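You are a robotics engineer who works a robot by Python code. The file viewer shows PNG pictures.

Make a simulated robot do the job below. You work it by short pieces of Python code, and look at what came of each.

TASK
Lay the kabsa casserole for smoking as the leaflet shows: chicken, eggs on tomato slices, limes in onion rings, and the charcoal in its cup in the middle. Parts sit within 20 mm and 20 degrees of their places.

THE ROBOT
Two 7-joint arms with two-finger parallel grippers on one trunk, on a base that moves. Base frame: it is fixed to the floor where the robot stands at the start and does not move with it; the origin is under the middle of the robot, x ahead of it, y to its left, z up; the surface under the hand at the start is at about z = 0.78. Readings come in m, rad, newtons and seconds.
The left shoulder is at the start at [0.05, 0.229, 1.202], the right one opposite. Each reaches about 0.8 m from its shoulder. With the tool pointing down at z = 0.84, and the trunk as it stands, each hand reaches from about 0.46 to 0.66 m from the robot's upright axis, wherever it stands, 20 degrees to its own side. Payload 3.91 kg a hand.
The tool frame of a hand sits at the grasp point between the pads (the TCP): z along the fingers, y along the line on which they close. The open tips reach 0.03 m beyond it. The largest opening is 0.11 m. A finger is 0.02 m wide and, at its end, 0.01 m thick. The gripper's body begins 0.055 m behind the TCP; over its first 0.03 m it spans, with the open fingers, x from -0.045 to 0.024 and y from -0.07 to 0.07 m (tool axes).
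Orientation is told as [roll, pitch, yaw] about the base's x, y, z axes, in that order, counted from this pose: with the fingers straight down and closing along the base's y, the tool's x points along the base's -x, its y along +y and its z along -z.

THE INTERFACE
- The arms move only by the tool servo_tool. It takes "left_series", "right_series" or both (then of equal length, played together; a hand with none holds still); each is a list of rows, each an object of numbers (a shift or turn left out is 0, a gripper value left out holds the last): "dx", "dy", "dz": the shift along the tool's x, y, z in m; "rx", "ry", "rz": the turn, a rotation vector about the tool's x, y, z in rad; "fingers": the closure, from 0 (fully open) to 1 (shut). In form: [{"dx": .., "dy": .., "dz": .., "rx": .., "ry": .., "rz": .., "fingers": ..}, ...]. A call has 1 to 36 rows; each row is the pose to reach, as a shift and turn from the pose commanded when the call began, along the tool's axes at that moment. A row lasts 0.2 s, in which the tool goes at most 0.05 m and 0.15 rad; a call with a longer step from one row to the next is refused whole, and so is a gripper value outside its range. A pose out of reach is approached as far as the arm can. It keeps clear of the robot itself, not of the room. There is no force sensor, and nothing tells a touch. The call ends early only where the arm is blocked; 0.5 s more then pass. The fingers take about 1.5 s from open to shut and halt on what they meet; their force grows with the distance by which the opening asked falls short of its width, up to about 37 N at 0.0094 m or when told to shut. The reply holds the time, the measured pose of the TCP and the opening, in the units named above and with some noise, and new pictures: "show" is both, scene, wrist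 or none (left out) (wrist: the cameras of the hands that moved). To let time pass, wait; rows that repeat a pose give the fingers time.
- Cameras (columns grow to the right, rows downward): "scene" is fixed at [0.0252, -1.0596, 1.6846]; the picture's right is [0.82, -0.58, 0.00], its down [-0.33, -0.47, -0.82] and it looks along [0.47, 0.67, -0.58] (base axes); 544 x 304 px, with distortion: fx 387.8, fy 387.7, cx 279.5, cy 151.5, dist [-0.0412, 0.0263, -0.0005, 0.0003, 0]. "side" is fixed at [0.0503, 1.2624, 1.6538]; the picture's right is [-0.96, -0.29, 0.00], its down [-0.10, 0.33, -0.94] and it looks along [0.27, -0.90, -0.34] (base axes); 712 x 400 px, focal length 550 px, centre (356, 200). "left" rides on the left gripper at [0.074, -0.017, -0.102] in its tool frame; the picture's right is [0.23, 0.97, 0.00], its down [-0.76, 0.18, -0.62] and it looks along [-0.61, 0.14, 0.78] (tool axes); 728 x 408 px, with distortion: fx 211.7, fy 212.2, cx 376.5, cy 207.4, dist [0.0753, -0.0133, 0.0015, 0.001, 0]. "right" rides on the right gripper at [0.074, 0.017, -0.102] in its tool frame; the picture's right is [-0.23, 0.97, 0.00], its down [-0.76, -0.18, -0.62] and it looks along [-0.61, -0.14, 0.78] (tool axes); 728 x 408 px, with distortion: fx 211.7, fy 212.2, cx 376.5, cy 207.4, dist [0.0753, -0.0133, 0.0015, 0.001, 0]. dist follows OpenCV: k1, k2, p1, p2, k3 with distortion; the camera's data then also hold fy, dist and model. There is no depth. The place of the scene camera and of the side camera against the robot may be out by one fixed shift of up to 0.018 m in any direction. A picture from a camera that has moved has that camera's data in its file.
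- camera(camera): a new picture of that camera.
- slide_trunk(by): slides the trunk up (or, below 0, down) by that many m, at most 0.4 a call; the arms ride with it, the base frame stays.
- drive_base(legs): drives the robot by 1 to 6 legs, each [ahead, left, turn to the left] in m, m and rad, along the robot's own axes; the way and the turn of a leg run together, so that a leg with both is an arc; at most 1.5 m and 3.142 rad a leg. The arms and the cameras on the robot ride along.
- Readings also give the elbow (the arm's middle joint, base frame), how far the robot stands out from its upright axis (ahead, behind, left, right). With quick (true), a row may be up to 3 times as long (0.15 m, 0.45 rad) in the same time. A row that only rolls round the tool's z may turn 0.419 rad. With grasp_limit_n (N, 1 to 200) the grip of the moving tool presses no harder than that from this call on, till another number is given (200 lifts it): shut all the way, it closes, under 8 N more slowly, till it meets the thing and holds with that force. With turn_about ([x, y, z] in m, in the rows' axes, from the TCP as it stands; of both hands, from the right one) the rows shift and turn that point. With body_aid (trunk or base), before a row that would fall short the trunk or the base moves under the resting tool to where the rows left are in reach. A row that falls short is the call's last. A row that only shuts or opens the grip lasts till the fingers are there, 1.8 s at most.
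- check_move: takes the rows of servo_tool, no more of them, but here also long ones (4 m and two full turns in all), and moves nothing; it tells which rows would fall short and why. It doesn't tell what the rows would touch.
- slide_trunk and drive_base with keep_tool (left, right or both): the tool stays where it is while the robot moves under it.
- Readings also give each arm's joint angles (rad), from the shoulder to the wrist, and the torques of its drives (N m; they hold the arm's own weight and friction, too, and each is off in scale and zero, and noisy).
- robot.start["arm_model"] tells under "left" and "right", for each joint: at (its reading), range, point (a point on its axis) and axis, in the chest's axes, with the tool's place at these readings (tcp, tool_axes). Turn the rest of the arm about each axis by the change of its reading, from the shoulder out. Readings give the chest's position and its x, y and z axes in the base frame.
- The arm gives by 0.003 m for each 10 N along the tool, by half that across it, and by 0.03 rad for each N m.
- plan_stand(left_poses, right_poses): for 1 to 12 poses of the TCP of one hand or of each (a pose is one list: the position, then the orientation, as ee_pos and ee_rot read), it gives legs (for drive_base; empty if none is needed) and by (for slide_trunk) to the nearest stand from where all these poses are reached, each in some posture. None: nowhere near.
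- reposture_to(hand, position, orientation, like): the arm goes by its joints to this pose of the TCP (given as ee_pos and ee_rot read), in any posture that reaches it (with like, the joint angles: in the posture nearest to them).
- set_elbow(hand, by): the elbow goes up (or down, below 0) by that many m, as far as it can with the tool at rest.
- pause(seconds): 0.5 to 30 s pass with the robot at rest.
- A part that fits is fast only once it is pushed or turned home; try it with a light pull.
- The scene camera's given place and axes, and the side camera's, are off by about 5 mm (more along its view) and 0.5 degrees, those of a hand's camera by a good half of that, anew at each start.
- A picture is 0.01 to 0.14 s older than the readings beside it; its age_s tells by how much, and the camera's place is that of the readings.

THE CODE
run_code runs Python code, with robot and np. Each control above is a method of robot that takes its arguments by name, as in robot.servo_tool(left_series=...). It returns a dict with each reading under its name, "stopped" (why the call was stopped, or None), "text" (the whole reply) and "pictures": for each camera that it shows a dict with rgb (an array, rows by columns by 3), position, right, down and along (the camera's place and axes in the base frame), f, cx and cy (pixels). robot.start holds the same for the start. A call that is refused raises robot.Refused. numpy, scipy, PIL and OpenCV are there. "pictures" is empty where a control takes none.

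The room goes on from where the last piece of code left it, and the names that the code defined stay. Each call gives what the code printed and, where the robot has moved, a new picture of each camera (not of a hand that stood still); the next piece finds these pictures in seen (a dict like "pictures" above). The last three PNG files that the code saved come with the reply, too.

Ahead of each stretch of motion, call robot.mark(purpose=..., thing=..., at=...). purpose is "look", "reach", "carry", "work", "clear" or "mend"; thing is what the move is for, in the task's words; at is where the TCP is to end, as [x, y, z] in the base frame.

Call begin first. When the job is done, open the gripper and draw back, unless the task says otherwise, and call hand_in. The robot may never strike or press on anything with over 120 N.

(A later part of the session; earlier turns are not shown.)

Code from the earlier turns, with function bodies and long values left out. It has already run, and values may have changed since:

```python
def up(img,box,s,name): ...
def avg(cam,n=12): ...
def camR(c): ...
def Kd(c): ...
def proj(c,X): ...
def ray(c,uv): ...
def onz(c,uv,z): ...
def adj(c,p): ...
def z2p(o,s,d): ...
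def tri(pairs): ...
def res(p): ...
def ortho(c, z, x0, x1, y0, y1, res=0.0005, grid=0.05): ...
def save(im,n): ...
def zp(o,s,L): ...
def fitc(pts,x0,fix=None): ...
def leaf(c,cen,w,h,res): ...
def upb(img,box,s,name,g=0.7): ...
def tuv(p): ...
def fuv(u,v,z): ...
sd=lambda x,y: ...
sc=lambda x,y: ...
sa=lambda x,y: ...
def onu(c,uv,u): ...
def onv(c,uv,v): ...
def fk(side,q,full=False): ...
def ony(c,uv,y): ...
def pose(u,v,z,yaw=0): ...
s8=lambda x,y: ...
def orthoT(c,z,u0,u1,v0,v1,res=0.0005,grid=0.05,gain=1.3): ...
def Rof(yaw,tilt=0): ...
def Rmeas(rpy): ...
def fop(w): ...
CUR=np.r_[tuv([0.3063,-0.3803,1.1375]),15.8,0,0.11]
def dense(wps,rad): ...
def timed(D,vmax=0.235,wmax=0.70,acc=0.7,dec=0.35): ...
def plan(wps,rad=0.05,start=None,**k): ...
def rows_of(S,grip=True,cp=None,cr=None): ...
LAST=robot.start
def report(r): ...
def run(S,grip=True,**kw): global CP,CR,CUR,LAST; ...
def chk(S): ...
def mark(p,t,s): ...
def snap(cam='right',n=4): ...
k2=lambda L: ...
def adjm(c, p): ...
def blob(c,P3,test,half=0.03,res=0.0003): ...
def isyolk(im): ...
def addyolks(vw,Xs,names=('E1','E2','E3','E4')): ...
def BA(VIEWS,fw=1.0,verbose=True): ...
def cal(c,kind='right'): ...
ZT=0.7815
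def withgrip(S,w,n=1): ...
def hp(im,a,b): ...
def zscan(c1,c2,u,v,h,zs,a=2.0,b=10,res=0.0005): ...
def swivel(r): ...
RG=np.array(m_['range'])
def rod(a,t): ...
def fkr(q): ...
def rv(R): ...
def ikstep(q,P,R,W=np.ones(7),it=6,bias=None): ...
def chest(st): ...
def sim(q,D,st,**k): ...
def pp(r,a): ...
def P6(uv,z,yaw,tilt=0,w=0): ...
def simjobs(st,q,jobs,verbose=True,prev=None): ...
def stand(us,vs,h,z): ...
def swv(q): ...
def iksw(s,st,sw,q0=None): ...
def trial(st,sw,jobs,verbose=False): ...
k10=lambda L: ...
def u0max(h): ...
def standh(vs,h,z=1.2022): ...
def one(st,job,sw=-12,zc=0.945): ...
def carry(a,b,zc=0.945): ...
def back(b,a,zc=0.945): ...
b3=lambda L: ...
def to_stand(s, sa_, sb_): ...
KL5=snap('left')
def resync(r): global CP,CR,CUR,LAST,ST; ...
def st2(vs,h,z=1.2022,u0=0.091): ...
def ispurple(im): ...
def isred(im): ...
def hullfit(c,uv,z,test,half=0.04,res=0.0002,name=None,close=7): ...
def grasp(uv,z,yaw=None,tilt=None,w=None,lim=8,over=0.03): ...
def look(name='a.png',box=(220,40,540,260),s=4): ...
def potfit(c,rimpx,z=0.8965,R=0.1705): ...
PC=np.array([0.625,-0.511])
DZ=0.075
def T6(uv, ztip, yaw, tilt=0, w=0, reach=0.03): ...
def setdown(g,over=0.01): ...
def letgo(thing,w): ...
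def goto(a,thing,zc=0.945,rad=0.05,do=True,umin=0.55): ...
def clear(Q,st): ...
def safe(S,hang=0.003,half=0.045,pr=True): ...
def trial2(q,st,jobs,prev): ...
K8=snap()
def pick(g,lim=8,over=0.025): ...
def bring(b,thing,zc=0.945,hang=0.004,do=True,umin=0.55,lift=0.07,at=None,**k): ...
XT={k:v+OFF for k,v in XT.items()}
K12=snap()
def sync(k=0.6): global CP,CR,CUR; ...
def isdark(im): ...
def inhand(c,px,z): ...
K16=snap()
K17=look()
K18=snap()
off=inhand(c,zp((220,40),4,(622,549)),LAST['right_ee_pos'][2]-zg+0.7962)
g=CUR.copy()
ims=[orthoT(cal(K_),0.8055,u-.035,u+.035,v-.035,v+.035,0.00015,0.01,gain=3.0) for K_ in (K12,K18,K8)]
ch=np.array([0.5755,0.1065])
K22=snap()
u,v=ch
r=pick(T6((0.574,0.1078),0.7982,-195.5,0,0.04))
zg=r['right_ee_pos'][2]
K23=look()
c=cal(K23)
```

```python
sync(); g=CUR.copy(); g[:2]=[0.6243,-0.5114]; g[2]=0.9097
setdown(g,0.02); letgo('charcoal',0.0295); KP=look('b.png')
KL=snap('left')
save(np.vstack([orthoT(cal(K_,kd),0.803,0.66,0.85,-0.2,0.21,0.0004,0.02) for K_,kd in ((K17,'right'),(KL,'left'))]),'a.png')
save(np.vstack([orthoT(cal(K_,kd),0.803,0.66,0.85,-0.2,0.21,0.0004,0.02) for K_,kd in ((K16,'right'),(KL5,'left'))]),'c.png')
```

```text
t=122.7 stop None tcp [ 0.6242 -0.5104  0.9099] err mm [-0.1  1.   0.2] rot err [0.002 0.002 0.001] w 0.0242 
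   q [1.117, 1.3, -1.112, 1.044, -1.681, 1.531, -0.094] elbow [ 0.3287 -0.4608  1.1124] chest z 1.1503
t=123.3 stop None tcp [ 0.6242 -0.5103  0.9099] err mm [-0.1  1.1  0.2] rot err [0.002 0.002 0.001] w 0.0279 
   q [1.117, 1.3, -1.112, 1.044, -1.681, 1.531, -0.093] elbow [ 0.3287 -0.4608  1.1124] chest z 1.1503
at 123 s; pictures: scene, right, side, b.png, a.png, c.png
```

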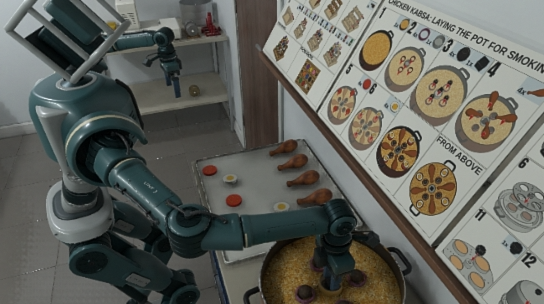

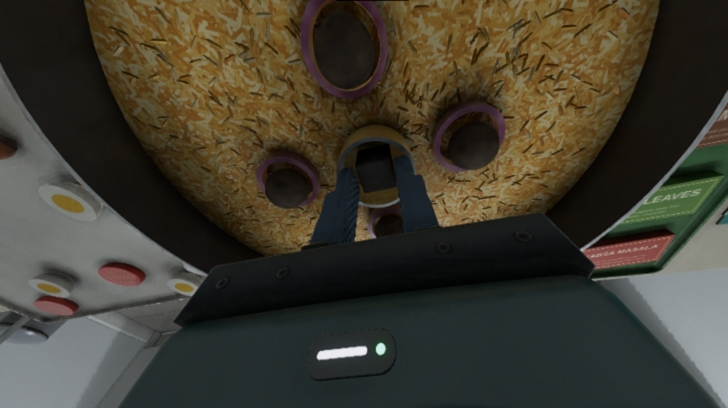

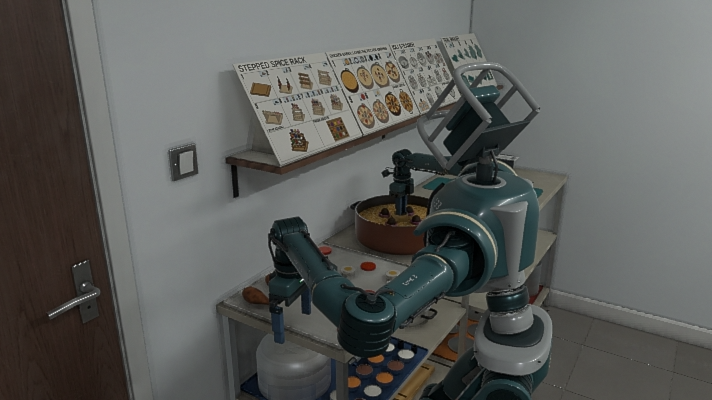

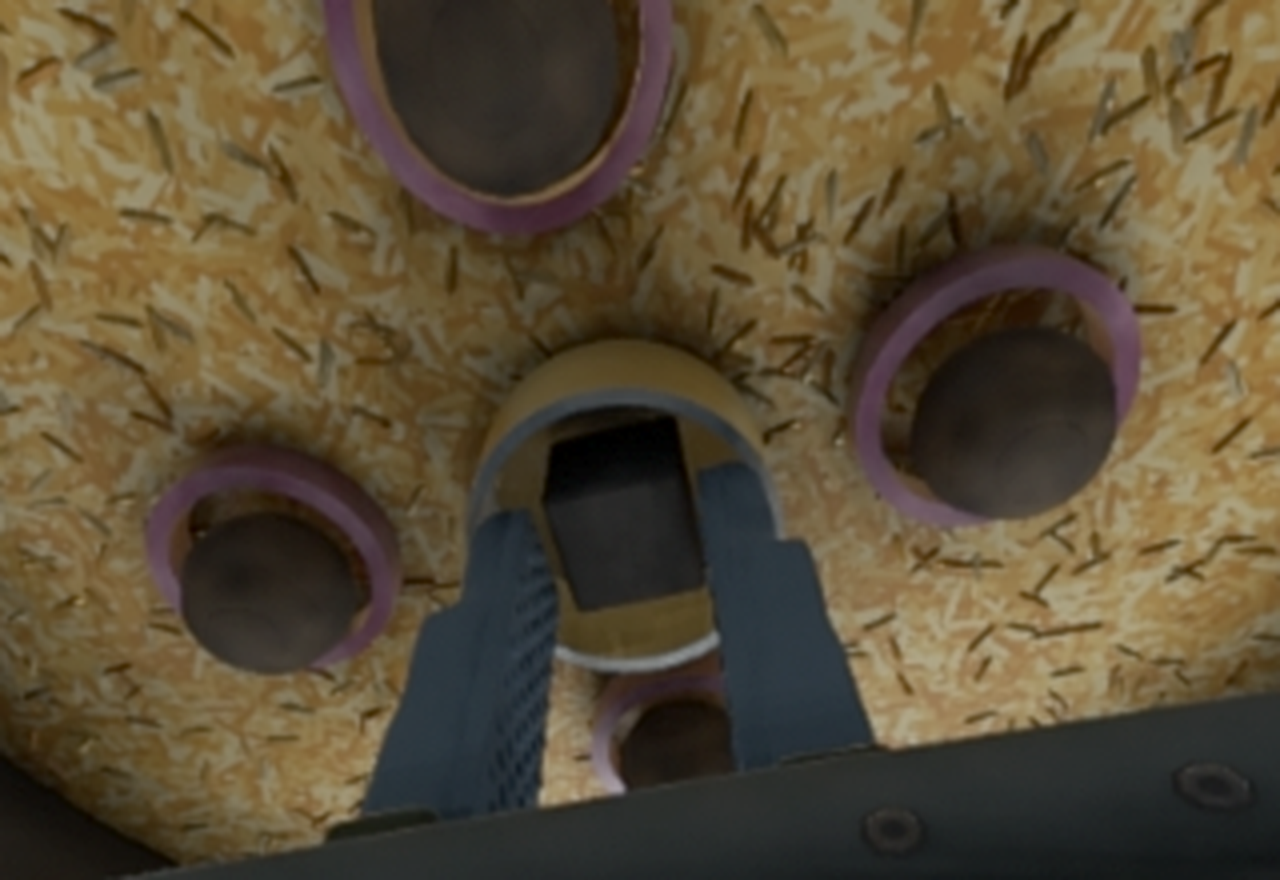

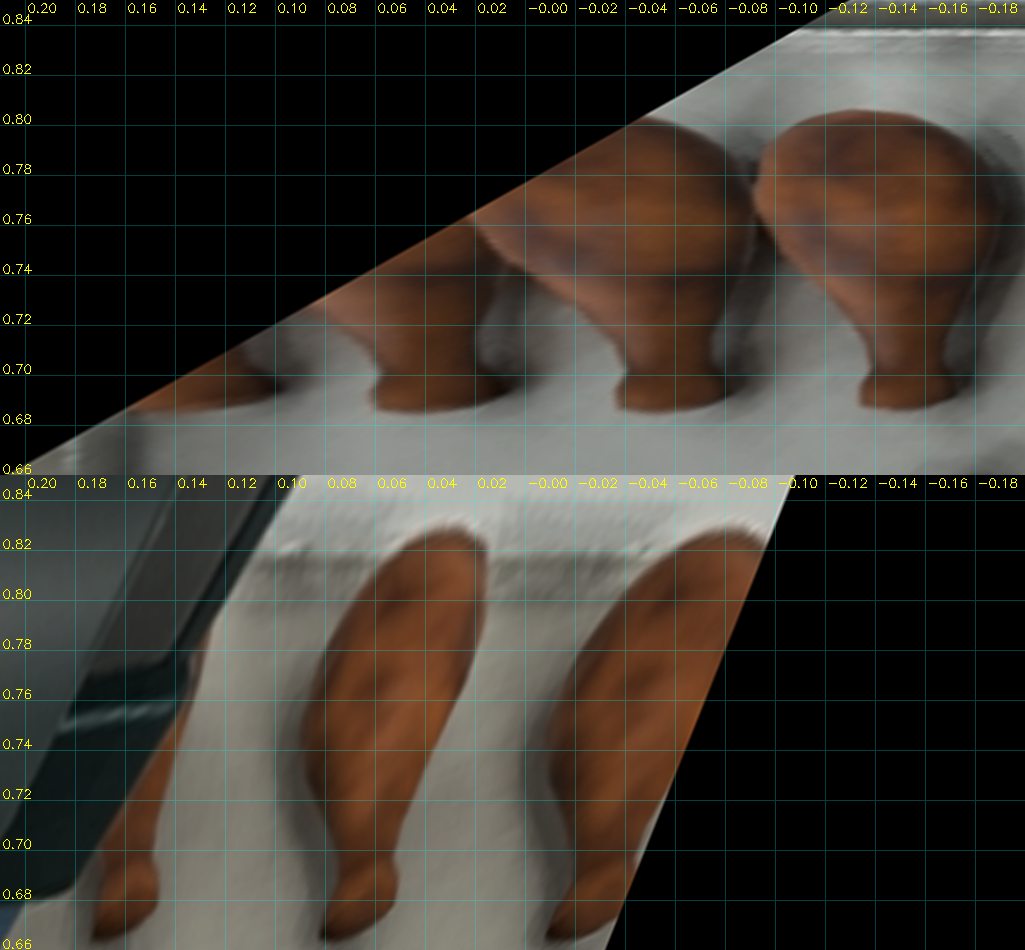

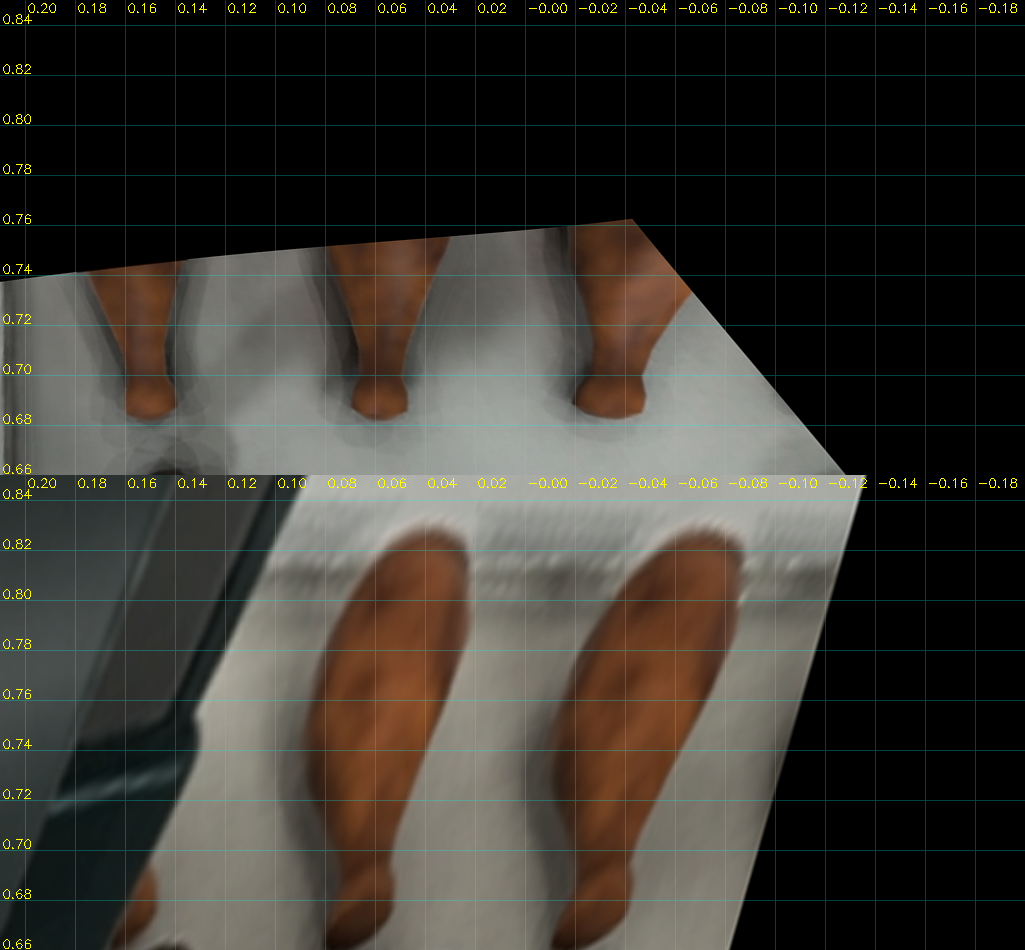

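```python
CV={1:-0.1412,2:-0.044,3:0.0543,4:0.151}; CU=0.765; CZ=0.805; RG_=0.119
PROF=np.array([(-0.075,0.0105),(-0.06,0.009),(-0.04,0.014),(-0.02,0.0205),(0,0.0235),(0.018,0.0225)])  # along the drumstick from the grip: ball radii
def drum(uv,z,ang):
    d=np.array([np.cos(np.radians(ang)),np.sin(np.radians(ang))]); return [(uv[0]+s*d[0],uv[1]+s*d[1],z-0.0235+r,r) for s,r in PROF]
OBS={'cup':[(PC[0],PC[1],0.857,0.032)]}
for a in (0,90,180,-90): OBS['lime%d'%a]=[(*pp(.069,a),0.8715,0.0165),(*pp(.069,a),0.845,0.027)]
for k in CV: OBS['C%d'%k]=drum((CU,CV[k]),CZ,0)
for k in ('E1','E2','E3','E4'): OBS[k]=[(*XT[k][:2],0.775,0.033)]
def gaps(S,load=None,skip=(),pr=True):
    D=np.vstack([CUR,S]); D=np.vstack([D[:-1]+(D[1:]-D[:-1])*t for t in (.25,.5,.75,1)]); best={}
    for s in D:
        R=Rof(s[3],s[4]); P=fuv(*s[:3]); w=(LAST['right_width'] if s[5]==0 else s[5])/2; B=[]
        for sg in (-1,1):
            for x in (-.005,.005):
                B+=[(*tuv(P+R@[x,sg*(w+.005),.025]),.006),(*tuv(P+R@[x,sg*(w+.008),.005]),.008),(*tuv(P+R@[x,sg*(w+.01),-.025]),.01)]
            B+=[(*tuv(P+R@[x,sg*y,-.065]),.011) for x in (-.035,.014) for y in (.02,.06)]
        nf=len(B)
        if load: B+=load(s)
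        B=np.array(B)
        rr=np.linalg.norm(B[:,:2]-PC,axis=1); d=np.hypot(np.maximum(np.abs(rr-.1695)-.003,0),np.maximum(B[:,2]-.897,0))-B[:,3]
        best['pot']=min(best.get('pot',1),d.min()); best['wall']=min(best.get('wall',1),(0.865-B[:,0]-B[:,3]).min())
        for k,O in OBS.items():
            if k in skip: continue
            O=np.array(O); d=np.linalg.norm(B[:,None,:3]-O[None,:,:3],axis=2)-B[:,None,3]-O[None,:,3]; best[k]=min(best.get(k,1),d.min())
    o=sorted(best.items(),key=lambda kv:kv[1])[:4]
    if pr: print('   gaps',[(k,round(float(v),3)) for k,v in o])
    return o[0][1]
def cload(dyaw):
    def f(s):
        p=tuv(fuv(*s[:3])+Rof(s[3],s[4])@[0,0,.018]); return drum(p[:2],p[2],s[3]-dyaw)
    return f
def path_c(a,b,zc):
    w1=a.copy(); w1[2]=a[2]+0.075; w1[0]-=0.01
    t=np.linspace(0,1,200)[:,None]; L=a[:2]+(b[:2]-a[:2])*t; f=max(t[np.argmax(np.linalg.norm(L-PC,axis=1)<0.17+0.13),0],0.1)
    w2=a+(b-a)*f; w2[2]=zc; w2[0]=min(w2[0],0.70)
    return [w1,w2,b]
cj=[(4,-180,40,-45),(3,-180,30,45),(2,-180,12,135),(1,0,-10,-135)]
q=np.array(LAST['right_joint angles']); prev=CUR.copy()
for k,y,t,ang in cj:
    a=T6((CU,CV[k]),CZ,y,t,reach=.018); b=T6(pp(RG_,ang),CZ+DZ,y+ang,t,reach=.018); h=b.copy(); h[2]+=0.057
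    w=path_c(a,h,h[2]); up_=prev.copy(); up_[2]=0.95; hv=a.copy(); hv[2]+=0.06; md=up_+(hv-up_)*0.55; md[2]=0.95
    D=np.vstack([plan([up_,md,hv,a],0.04,start=prev),plan(w,0.04,start=a),plan([b],start=h)]); D=np.vstack([D[:1],np.stack([(D[1:]+D[:-1])/2,D[1:]],1).reshape(-1,6)])
    Q,E=sim(q,D,ST,it=4); q=Q[-1]; prev=b
    print(k,'err %.3f'%E.max(),np.minimum(Q-RG[:,0],RG[:,1]-Q).min(0).round(2),np.round(clear(Q,ST),3),'sw %.0f'%swv(q))
```

```text
4 err 0.000 [1.73 0.28 1.15 0.63 0.22 0.41 1.62] [0.029 0.095 0.089] sw 4
3 err 0.000 [1.73 0.59 1.21 0.83 0.43 0.59 1.82] [0.045 0.071 0.091] sw -4
2 err 0.000 [1.65 0.73 1.22 0.81 0.84 0.32 0.78] [0.023 0.028 0.083] sw 6
1 err 0.000 [1.64 0.94 1.24 0.89 0.92 0.32 0.43] [0.018 0.086 0.055] sw 7
at 123 s; pictures: none, as the robot has not moved
```

```python
def goto2(a,thing,zc=0.95,f=None,do=True,hold=0.015,skip=(),mid=None):
    b=CUR.copy(); a=np.array(a,float)
    t=np.linspace(0,1,200)[:,None]; L=b[:2]+(a[:2]-b[:2])*t; d=np.linalg.norm(L-PC,axis=1)
    if f is None: f=min(t[np.argmax(d>0.17+0.10),0] if (d>0.27).any() else 0.9,0.9)
    w1=b.copy(); w1[2]=zc
    w2=b+(a-b)*f; w2[2]=zc
    if mid is not None: w2[:2]=mid
    w3=a.copy(); w3[2]=min(a[2]+0.025,zc)
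    S=plan([w1,w2,w3,a],[0.03,0.05,0.025]); i=int(np.argmax(S[:,2]>b[2]+hold)); S[:i+1,5]=b[5]; S[i+1:,5]=a[5]
    ok=safe(S,0.0,a[5]/2+0.015); g=gaps(S[1:] if False else S,skip=skip)
    if do:
        assert ok and g>0.002; mark('reach',thing,a); run(S)
    return S
letgo('charcoal',0.026)
hv=T6((CU,CV[4]),CZ+0.06,-180,40,0.068,reach=.018)
goto2(hv,'chicken',skip=('cup',))
K24=snap(); KS=snap('scene')
save(orthoT(cal(K24),0.803,0.66,0.85,0.07,0.23,0.0002,0.02),'a.png'); upb(KS['rgb'],(280,240,380,304),10,'b.png')
```

```text
t=123.9 stop None tcp [ 0.6242 -0.5103  0.9099] err mm [-0.1  1.1  0.2] rot err [0.002 0.002 0.001] w 0.0251 
   q [1.117, 1.3, -1.112, 1.045, -1.681, 1.531, -0.093] elbow [ 0.3287 -0.4608  1.1124] chest z 1.1503
rows 18 ikerr 0.0001 margins [1.7  0.35 1.18 0.8  0.27 0.4  1.8 ] shelf,wall,low [0.028 0.095 0.092] rim 0.023 sw -18 | every row is in reach
   gaps [('pot', 0.022), ('lime90', 0.027), ('lime-90', 0.031), ('C4', 0.035)]
t=127.9 stop None tcp [0.7535 0.1518 0.8799] err mm [0.1 0.8 1.1] rot err [-0.     0.001 -0.003] w 0.0672 
   q [1.293, -0.061, -1.477, 0.815, -2.503, 1.164, 1.236] elbow [ 0.4698 -0.098   1.0618] chest z 1.1467
at 128 s; pictures: scene, right, side, a.png, b.png
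```

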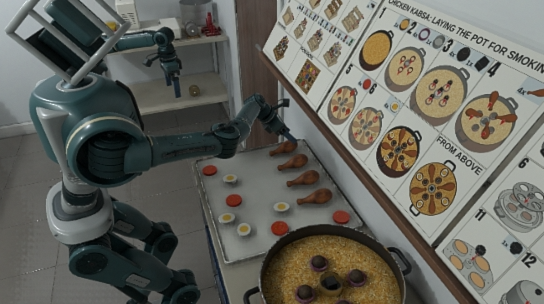

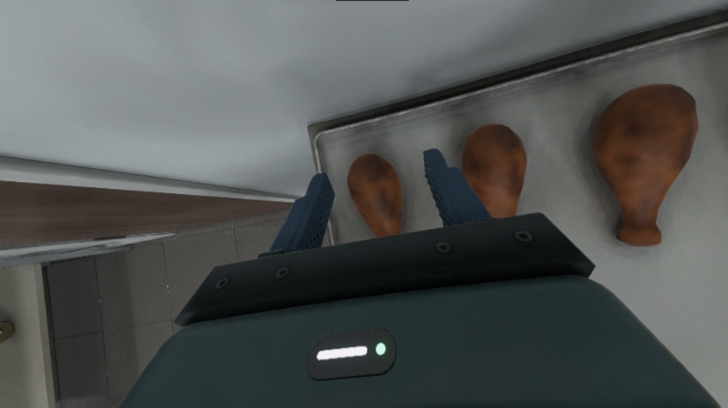

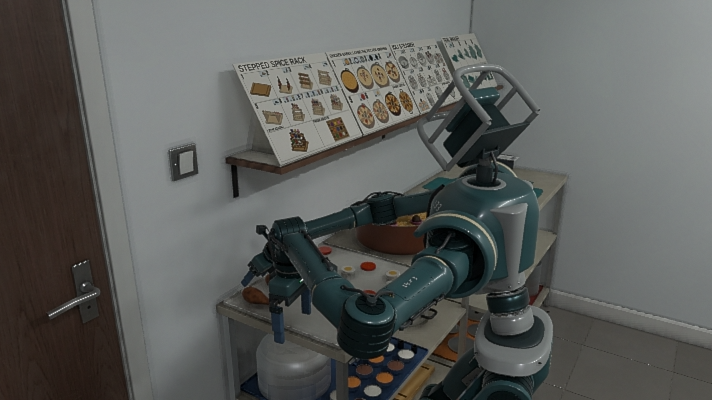

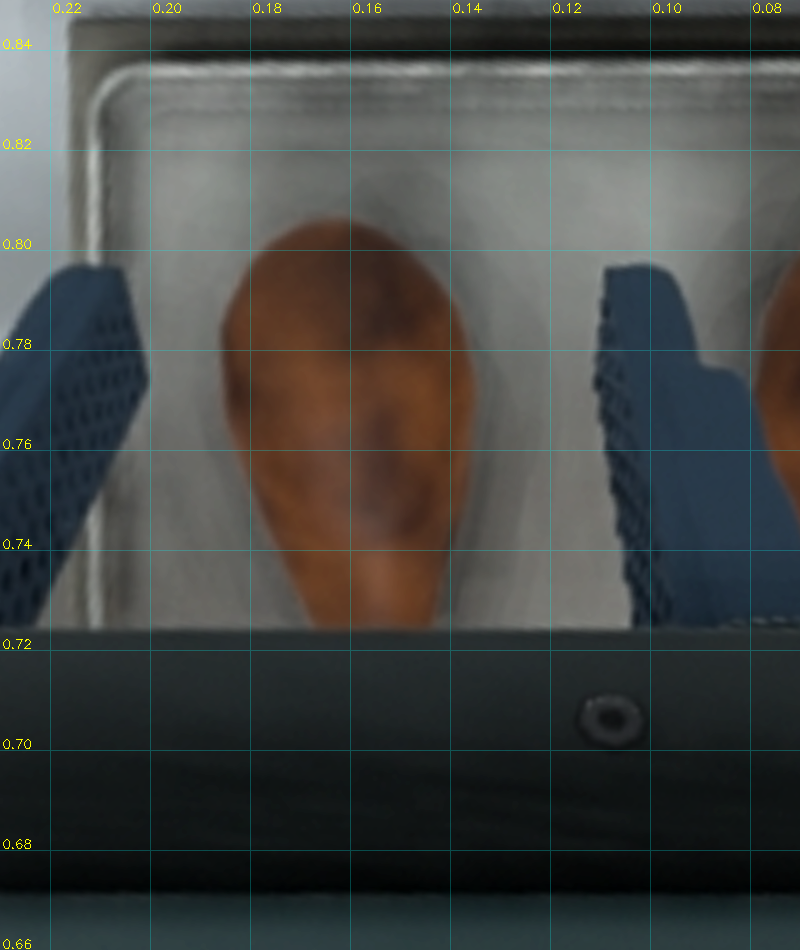

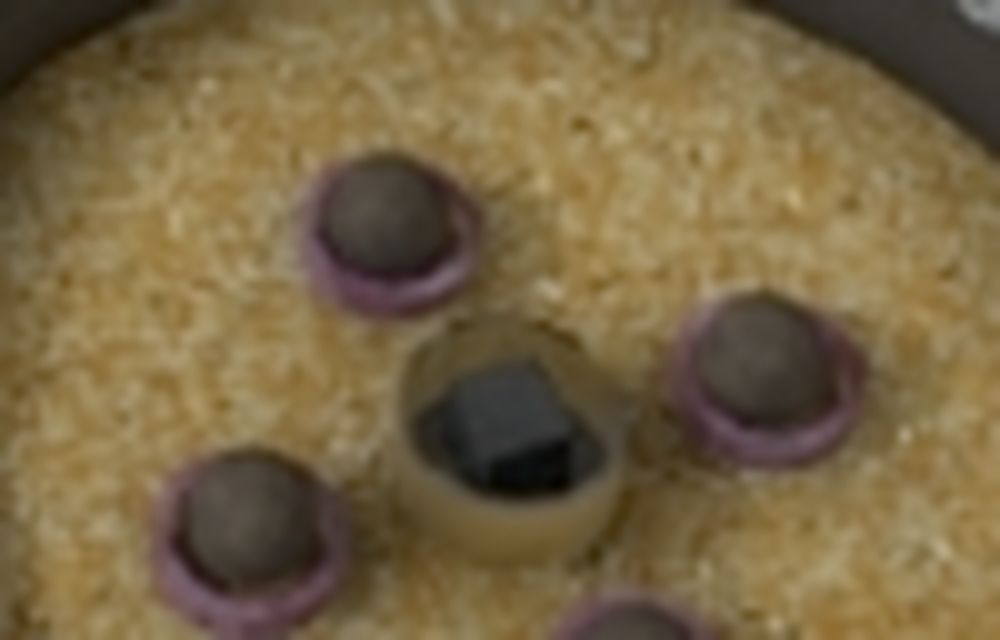

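```python
PROF=np.array([(-0.078,0.0105),(-0.063,0.009),(-0.043,0.014),(-0.023,0.0205),(0,0.0245),(0.012,0.0245)]); RG_=0.1235; PA=-0.5
def bringc(k,dyaw,tilt,ang,do=True):
    b=T6(pp(RG_,ang+PA),CZ+DZ+0.057,dyaw+ang+PA,tilt,reach=.018)
    S=plan(path_c(CUR.copy(),b,b[2]),[0.04,0.05],dec=0.3); ok=safe(S,0.012); g=gaps(S,cload(dyaw),skip=('C%d'%k,))
    if do:
        assert ok and g>0.006; mark('carry','chicken',b-[0,0,0.057,0,0,0]); run(S)
sync()
r=pick(T6((0.770,0.1598),CZ,-174.2,40,0.068,reach=.018),lim=15,over=0.04); zg=r['right_ee_pos'][2]; assert 0.04<r['right_width']<0.056
KG=look('c.png',(220,80,540,280))
bringc(4,-180,40,-45)
K25=look('a.png',(220,80,540,280)); save(orthoT(cal(K25),LAST['right_ee_pos'][2]-zg+0.805,PC[0]-.02,PC[0]+.18,PC[1]-.18,PC[1]+.02,0.00025,0.02),'b.png'); print(pp(RG_,-45.5),pp(.16,-45.5))
```

```text
t=130.8 stop None tcp [0.758  0.1574 0.8185] err mm [-0.5 -1.2 -0.3] rot err [-0.001  0.004  0.001] w 0.0455 
   q [1.204, -0.124, -1.51, 0.63, -2.512, 0.948, 1.129] elbow [ 0.4533 -0.0835  1.0375] chest z 1.1466
rows 20 ikerr 0.0002 margins [1.66 0.3  1.05 0.65 0.34 0.6  1.61] shelf,wall,low [0.07  0.09  0.098] rim 0.019 sw 2 | every row is in reach
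   gaps [('pot', 0.017), ('lime0', 0.026), ('cup', 0.031), ('lime90', 0.031)]
t=135.4 stop None tcp [ 0.7036 -0.5911  0.9502] err mm [ 0.2 -0.2 -0.6] rot err [0.002 0.002 0.001] w 0.0455 
   q [1.176, 1.337, -1.237, 1.107, -2.157, 0.997, 0.908] elbow [ 0.3225 -0.467   1.1239] chest z 1.1524
[ 0.7116 -0.5991] [ 0.7371 -0.6251]
at 135 s; pictures: scene, right, side, c.png, a.png, b.png
```

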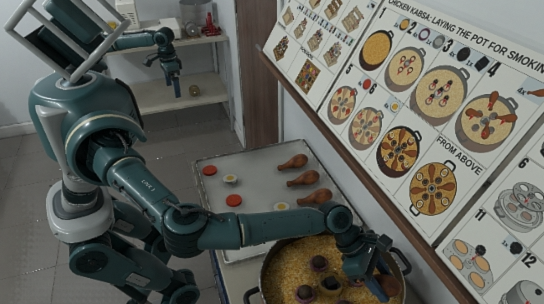

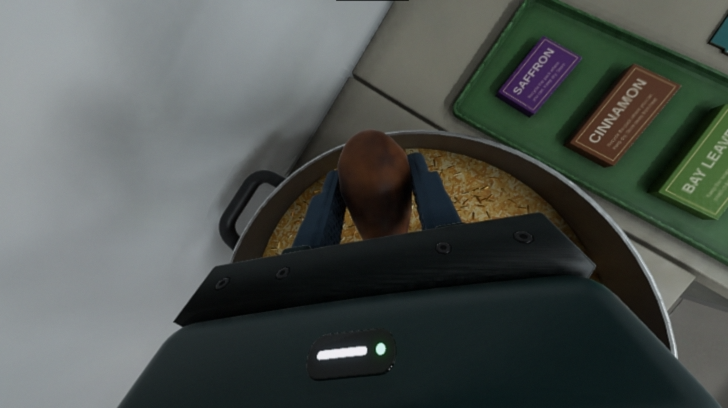

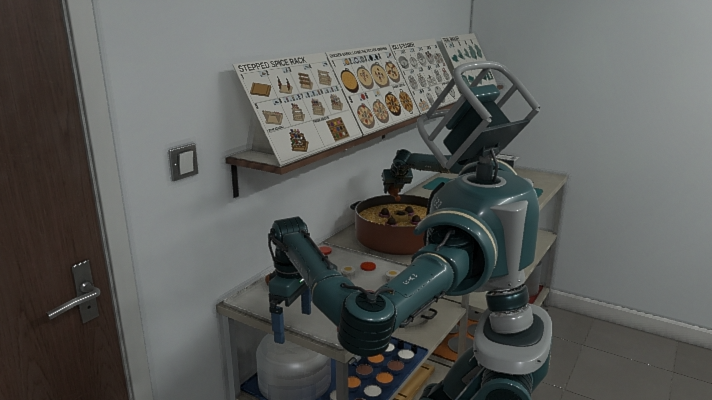

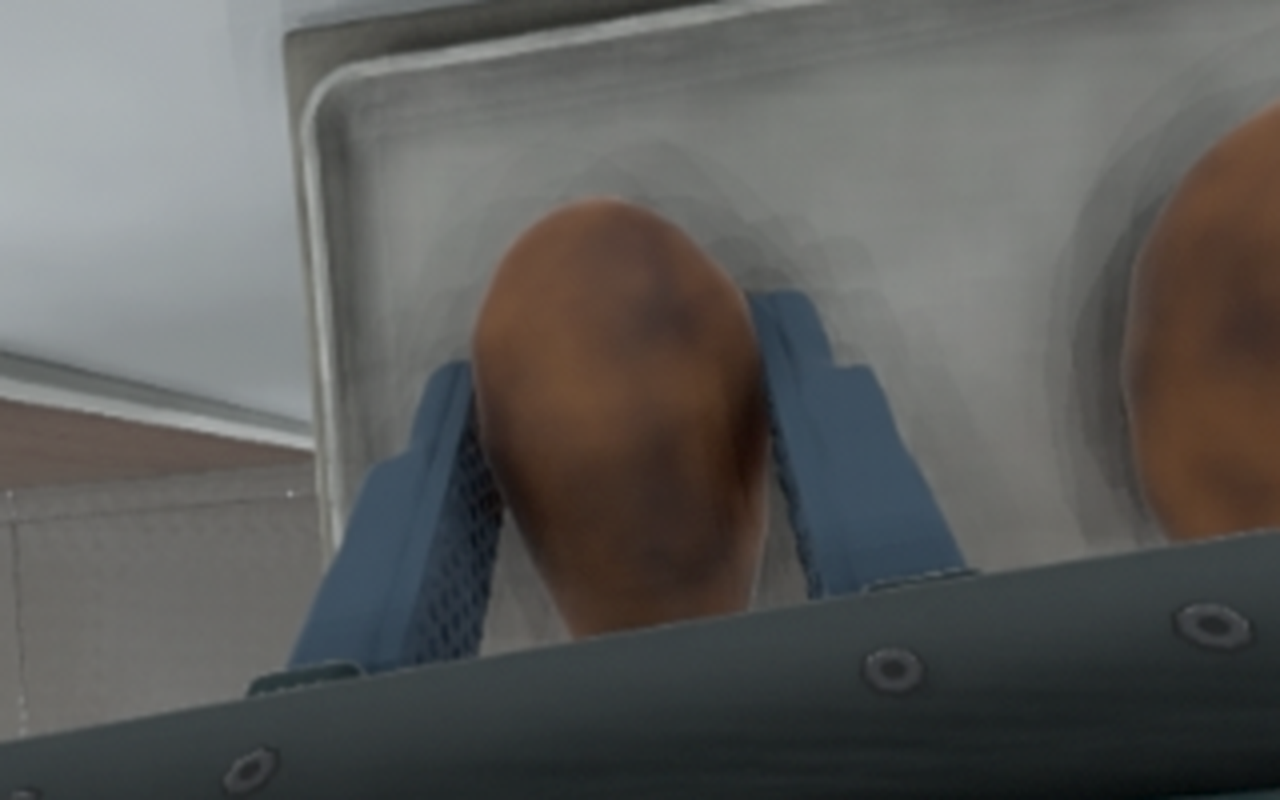

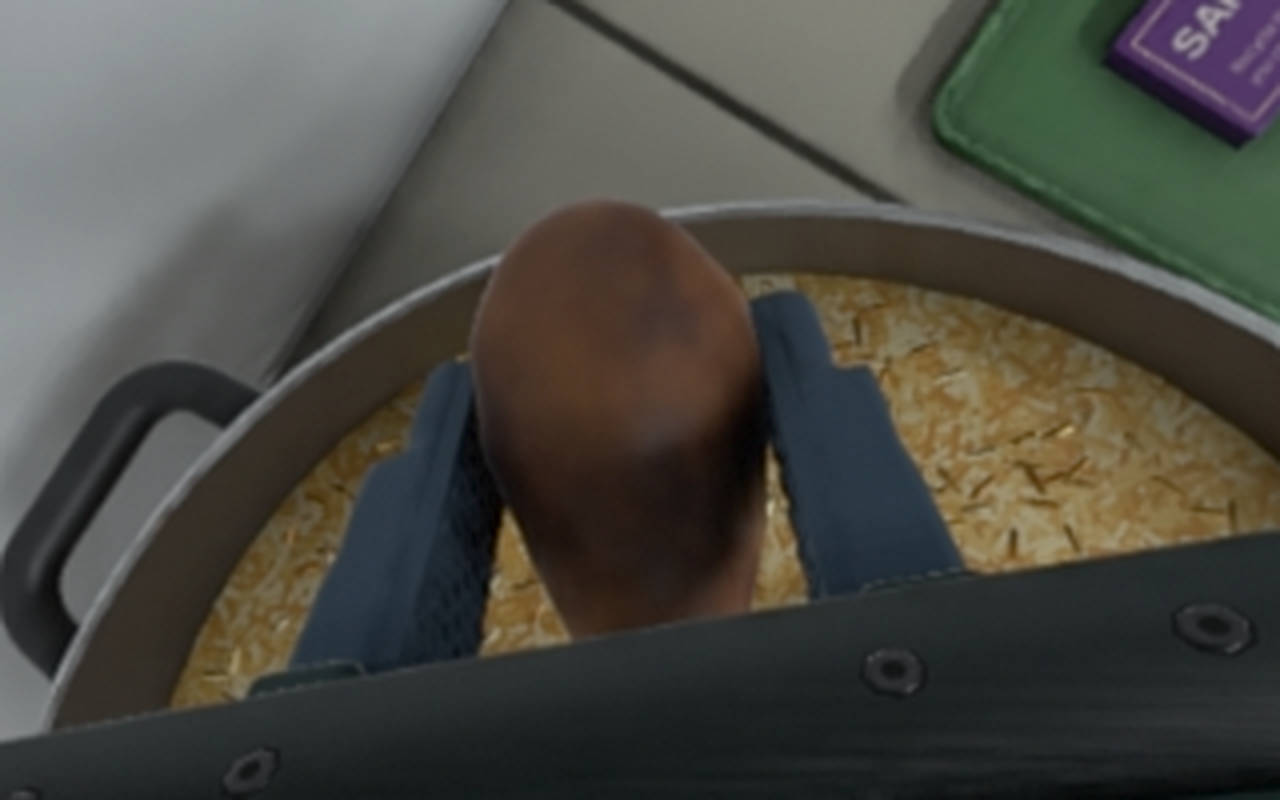

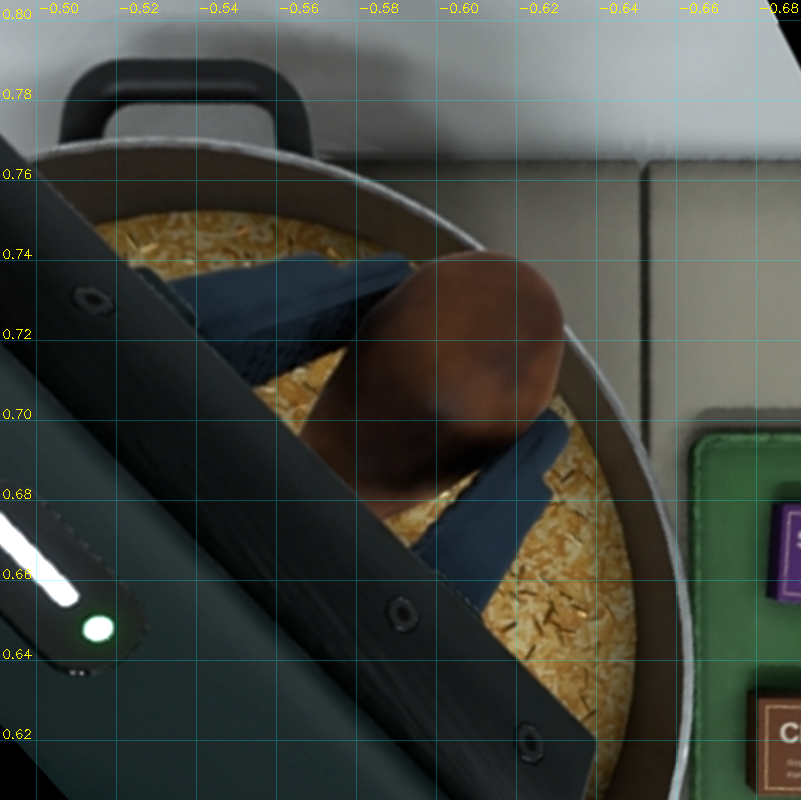

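```python
potfit(cal(K25),zp((220,80),4,[(50,715),(150,525),(300,372),(480,262),(700,208),(900,210),(1100,253),(1270,320)]))
sync(); g=T6(pp(RG_-0.0005,-45+PA),CZ+DZ,CUR[3],40,reach=.018); g[2]=zg+DZ+0.0003
setdown(g,0.045); letgo('chicken',0.062); KP=look('c.png',(220,80,540,280))
del OBS['C4']; OBS['P4']=drum(pp(RG_,-45),CZ+DZ,-45)
goto2(T6((0.77,CV[3]+0.003),CZ+0.06,-180,30,0.068,reach=.018),'chicken',zc=0.957,skip=())
K26=snap(); save(orthoT(cal(K26),0.804,0.66,0.85,-0.03,0.13,0.0002,0.02),'a.png')
```

```text
pot [ 0.6244 -0.5122] [-0.3  0.3 -0.2  0.7 -0.1 -0.6 -0.4  0.6]
t=136.9 stop None tcp [ 0.7025 -0.5903  0.8933] err mm [-0.6  0.1 -0.5] rot err [0.003 0.001 0.005] w 0.0455 
   q [1.066, 1.292, -1.272, 1.049, -2.173, 0.866, 0.983] elbow [ 0.3243 -0.459   1.1086] chest z 1.1524
t=137.4 stop None tcp [ 0.7027 -0.5902  0.8932] err mm [-0.4  0.3 -0.6] rot err [0.002 0.002 0.002] w 0.0626 
   q [1.065, 1.29, -1.272, 1.047, -2.173, 0.866, 0.984] elbow [ 0.3294 -0.4594  1.107 ] chest z 1.1524
rows 18 ikerr 0.0001 margins [1.67 0.61 1.2  0.89 0.52 0.6  1.81] shelf,wall,low [0.052 0.066 0.1  ] rim 0.036 sw -15 | every row is in reach
   gaps [('P4', 0.004), ('pot', 0.024), ('lime0', 0.027), ('lime-90', 0.028)]
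t=141.4 stop None tcp [0.7609 0.0564 0.8796] err mm [-0.1 -0.9 -1. ] rot err [-0.001 -0.002  0.001] w 0.0683 
   q [1.265, 0.208, -1.368, 1.026, -2.349, 1.248, 1.056] elbow [ 0.4803 -0.1795  1.0653] chest z 1.1494
at 141 s; pictures: scene, right, side, c.png, a.png
```

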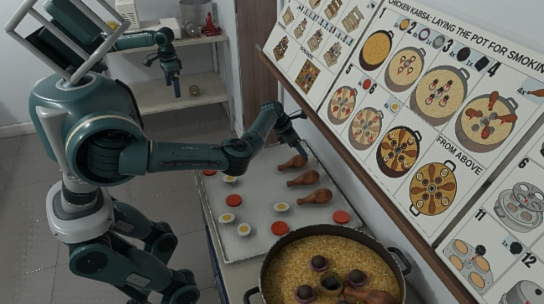

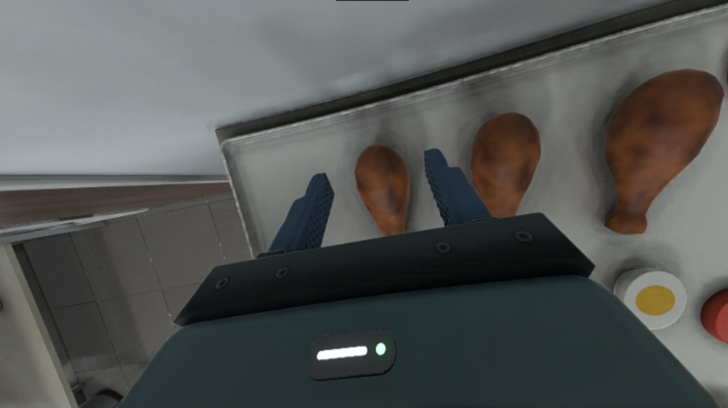

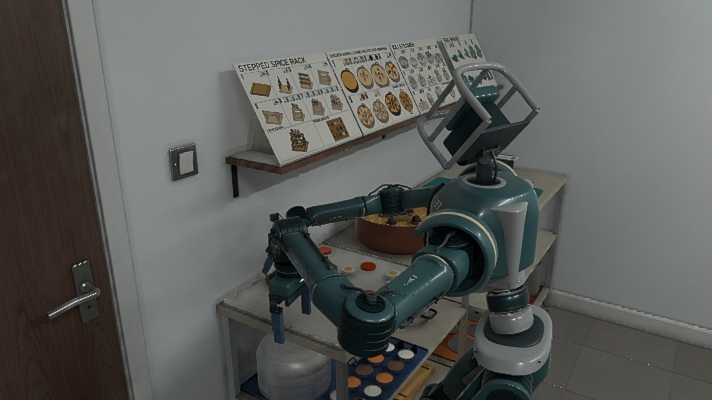

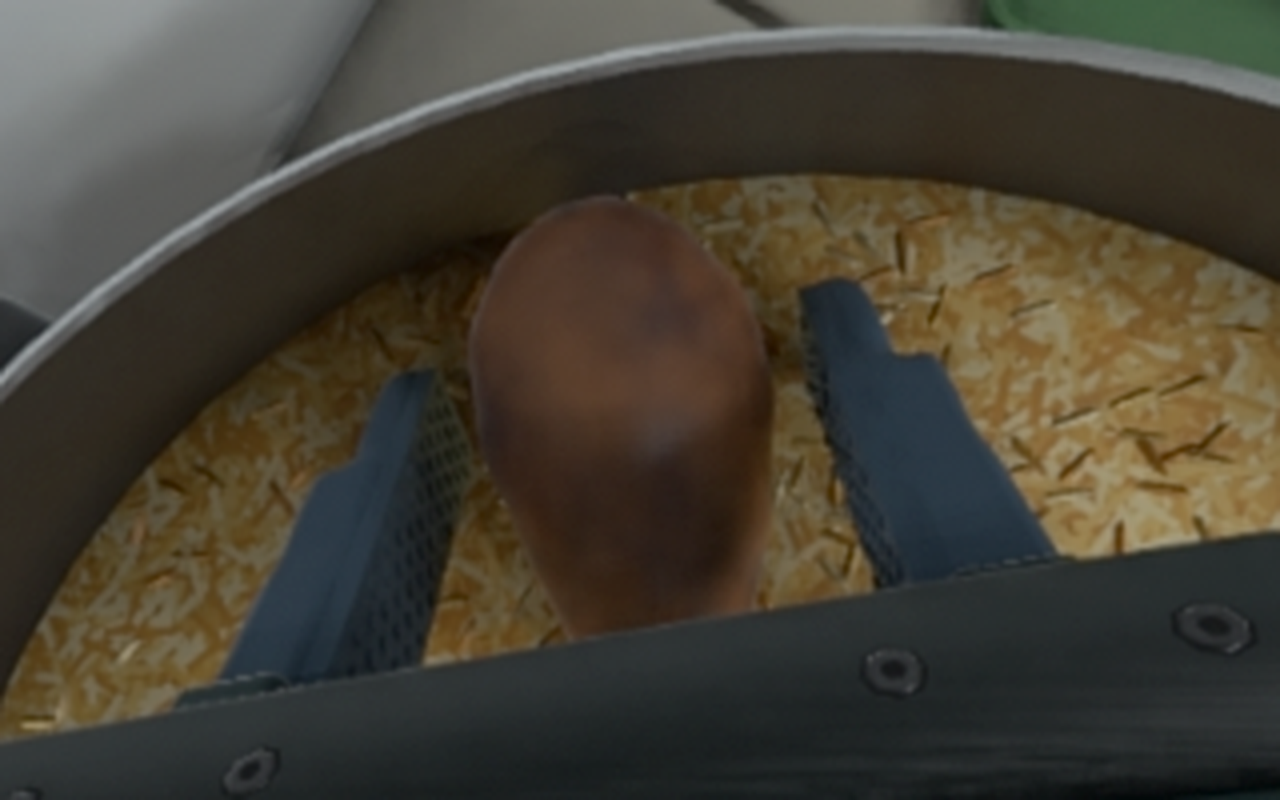

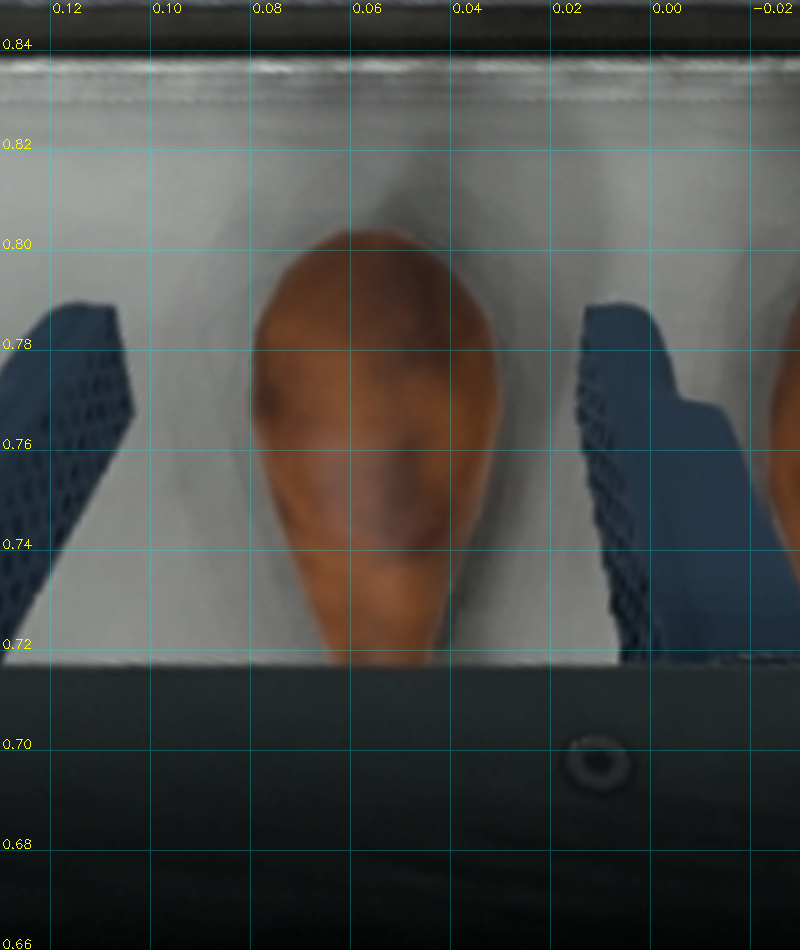

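```python
PC=np.array([0.6248,-0.5113])
sync()
r=pick(T6((0.768,0.0547),CZ,-179,30,0.068,reach=.018),lim=15,over=0.04); zg=r['right_ee_pos'][2]; assert 0.04<r['right_width']<0.056
KG=look('c.png',(220,80,540,280))
bringc(3,-180,30,45)
K27=look('a.png',(220,80,540,280)); save(orthoT(cal(K27),LAST['right_ee_pos'][2]-zg+0.805,PC[0]-.02,PC[0]+.18,PC[1]-.02,PC[1]+.18,0.00025,0.02),'b.png'); print(pp(RG_,44.5),pp(.16,44.5))
```

```text
t=144.4 stop None tcp [0.7598 0.0548 0.8202] err mm [ 0.8  0.3 -0.4] rot err [-0.    -0.001 -0.001] w 0.0454 
   q [1.182, 0.18, -1.401, 0.941, -2.393, 1.127, 1.054] elbow [ 0.4727 -0.1709  1.0336] chest z 1.1493
rows 15 ikerr 0.0001 margins [1.7  0.6  1.17 0.84 0.48 0.7  1.93] shelf,wall,low [0.045 0.069 0.098] rim 0.018 sw -7 | every row is in reach
   gaps [('pot', 0.017), ('lime90', 0.033), ('C2', 0.038), ('cup', 0.038)]
t=147.9 stop None tcp [ 0.708  -0.4311  0.9531] err mm [ 1.6 -0.1  0.5] rot err [-0.003  0.004 -0.004] w 0.0448 
   q [1.169, 1.253, -1.105, 1.031, -1.316, 1.241, -0.911] elbow [ 0.3401 -0.4523  1.1192] chest z 1.1543
[ 0.7129 -0.4247] [ 0.7389 -0.3992]
at 148 s; pictures: scene, right, side, c.png, a.png, b.png
```

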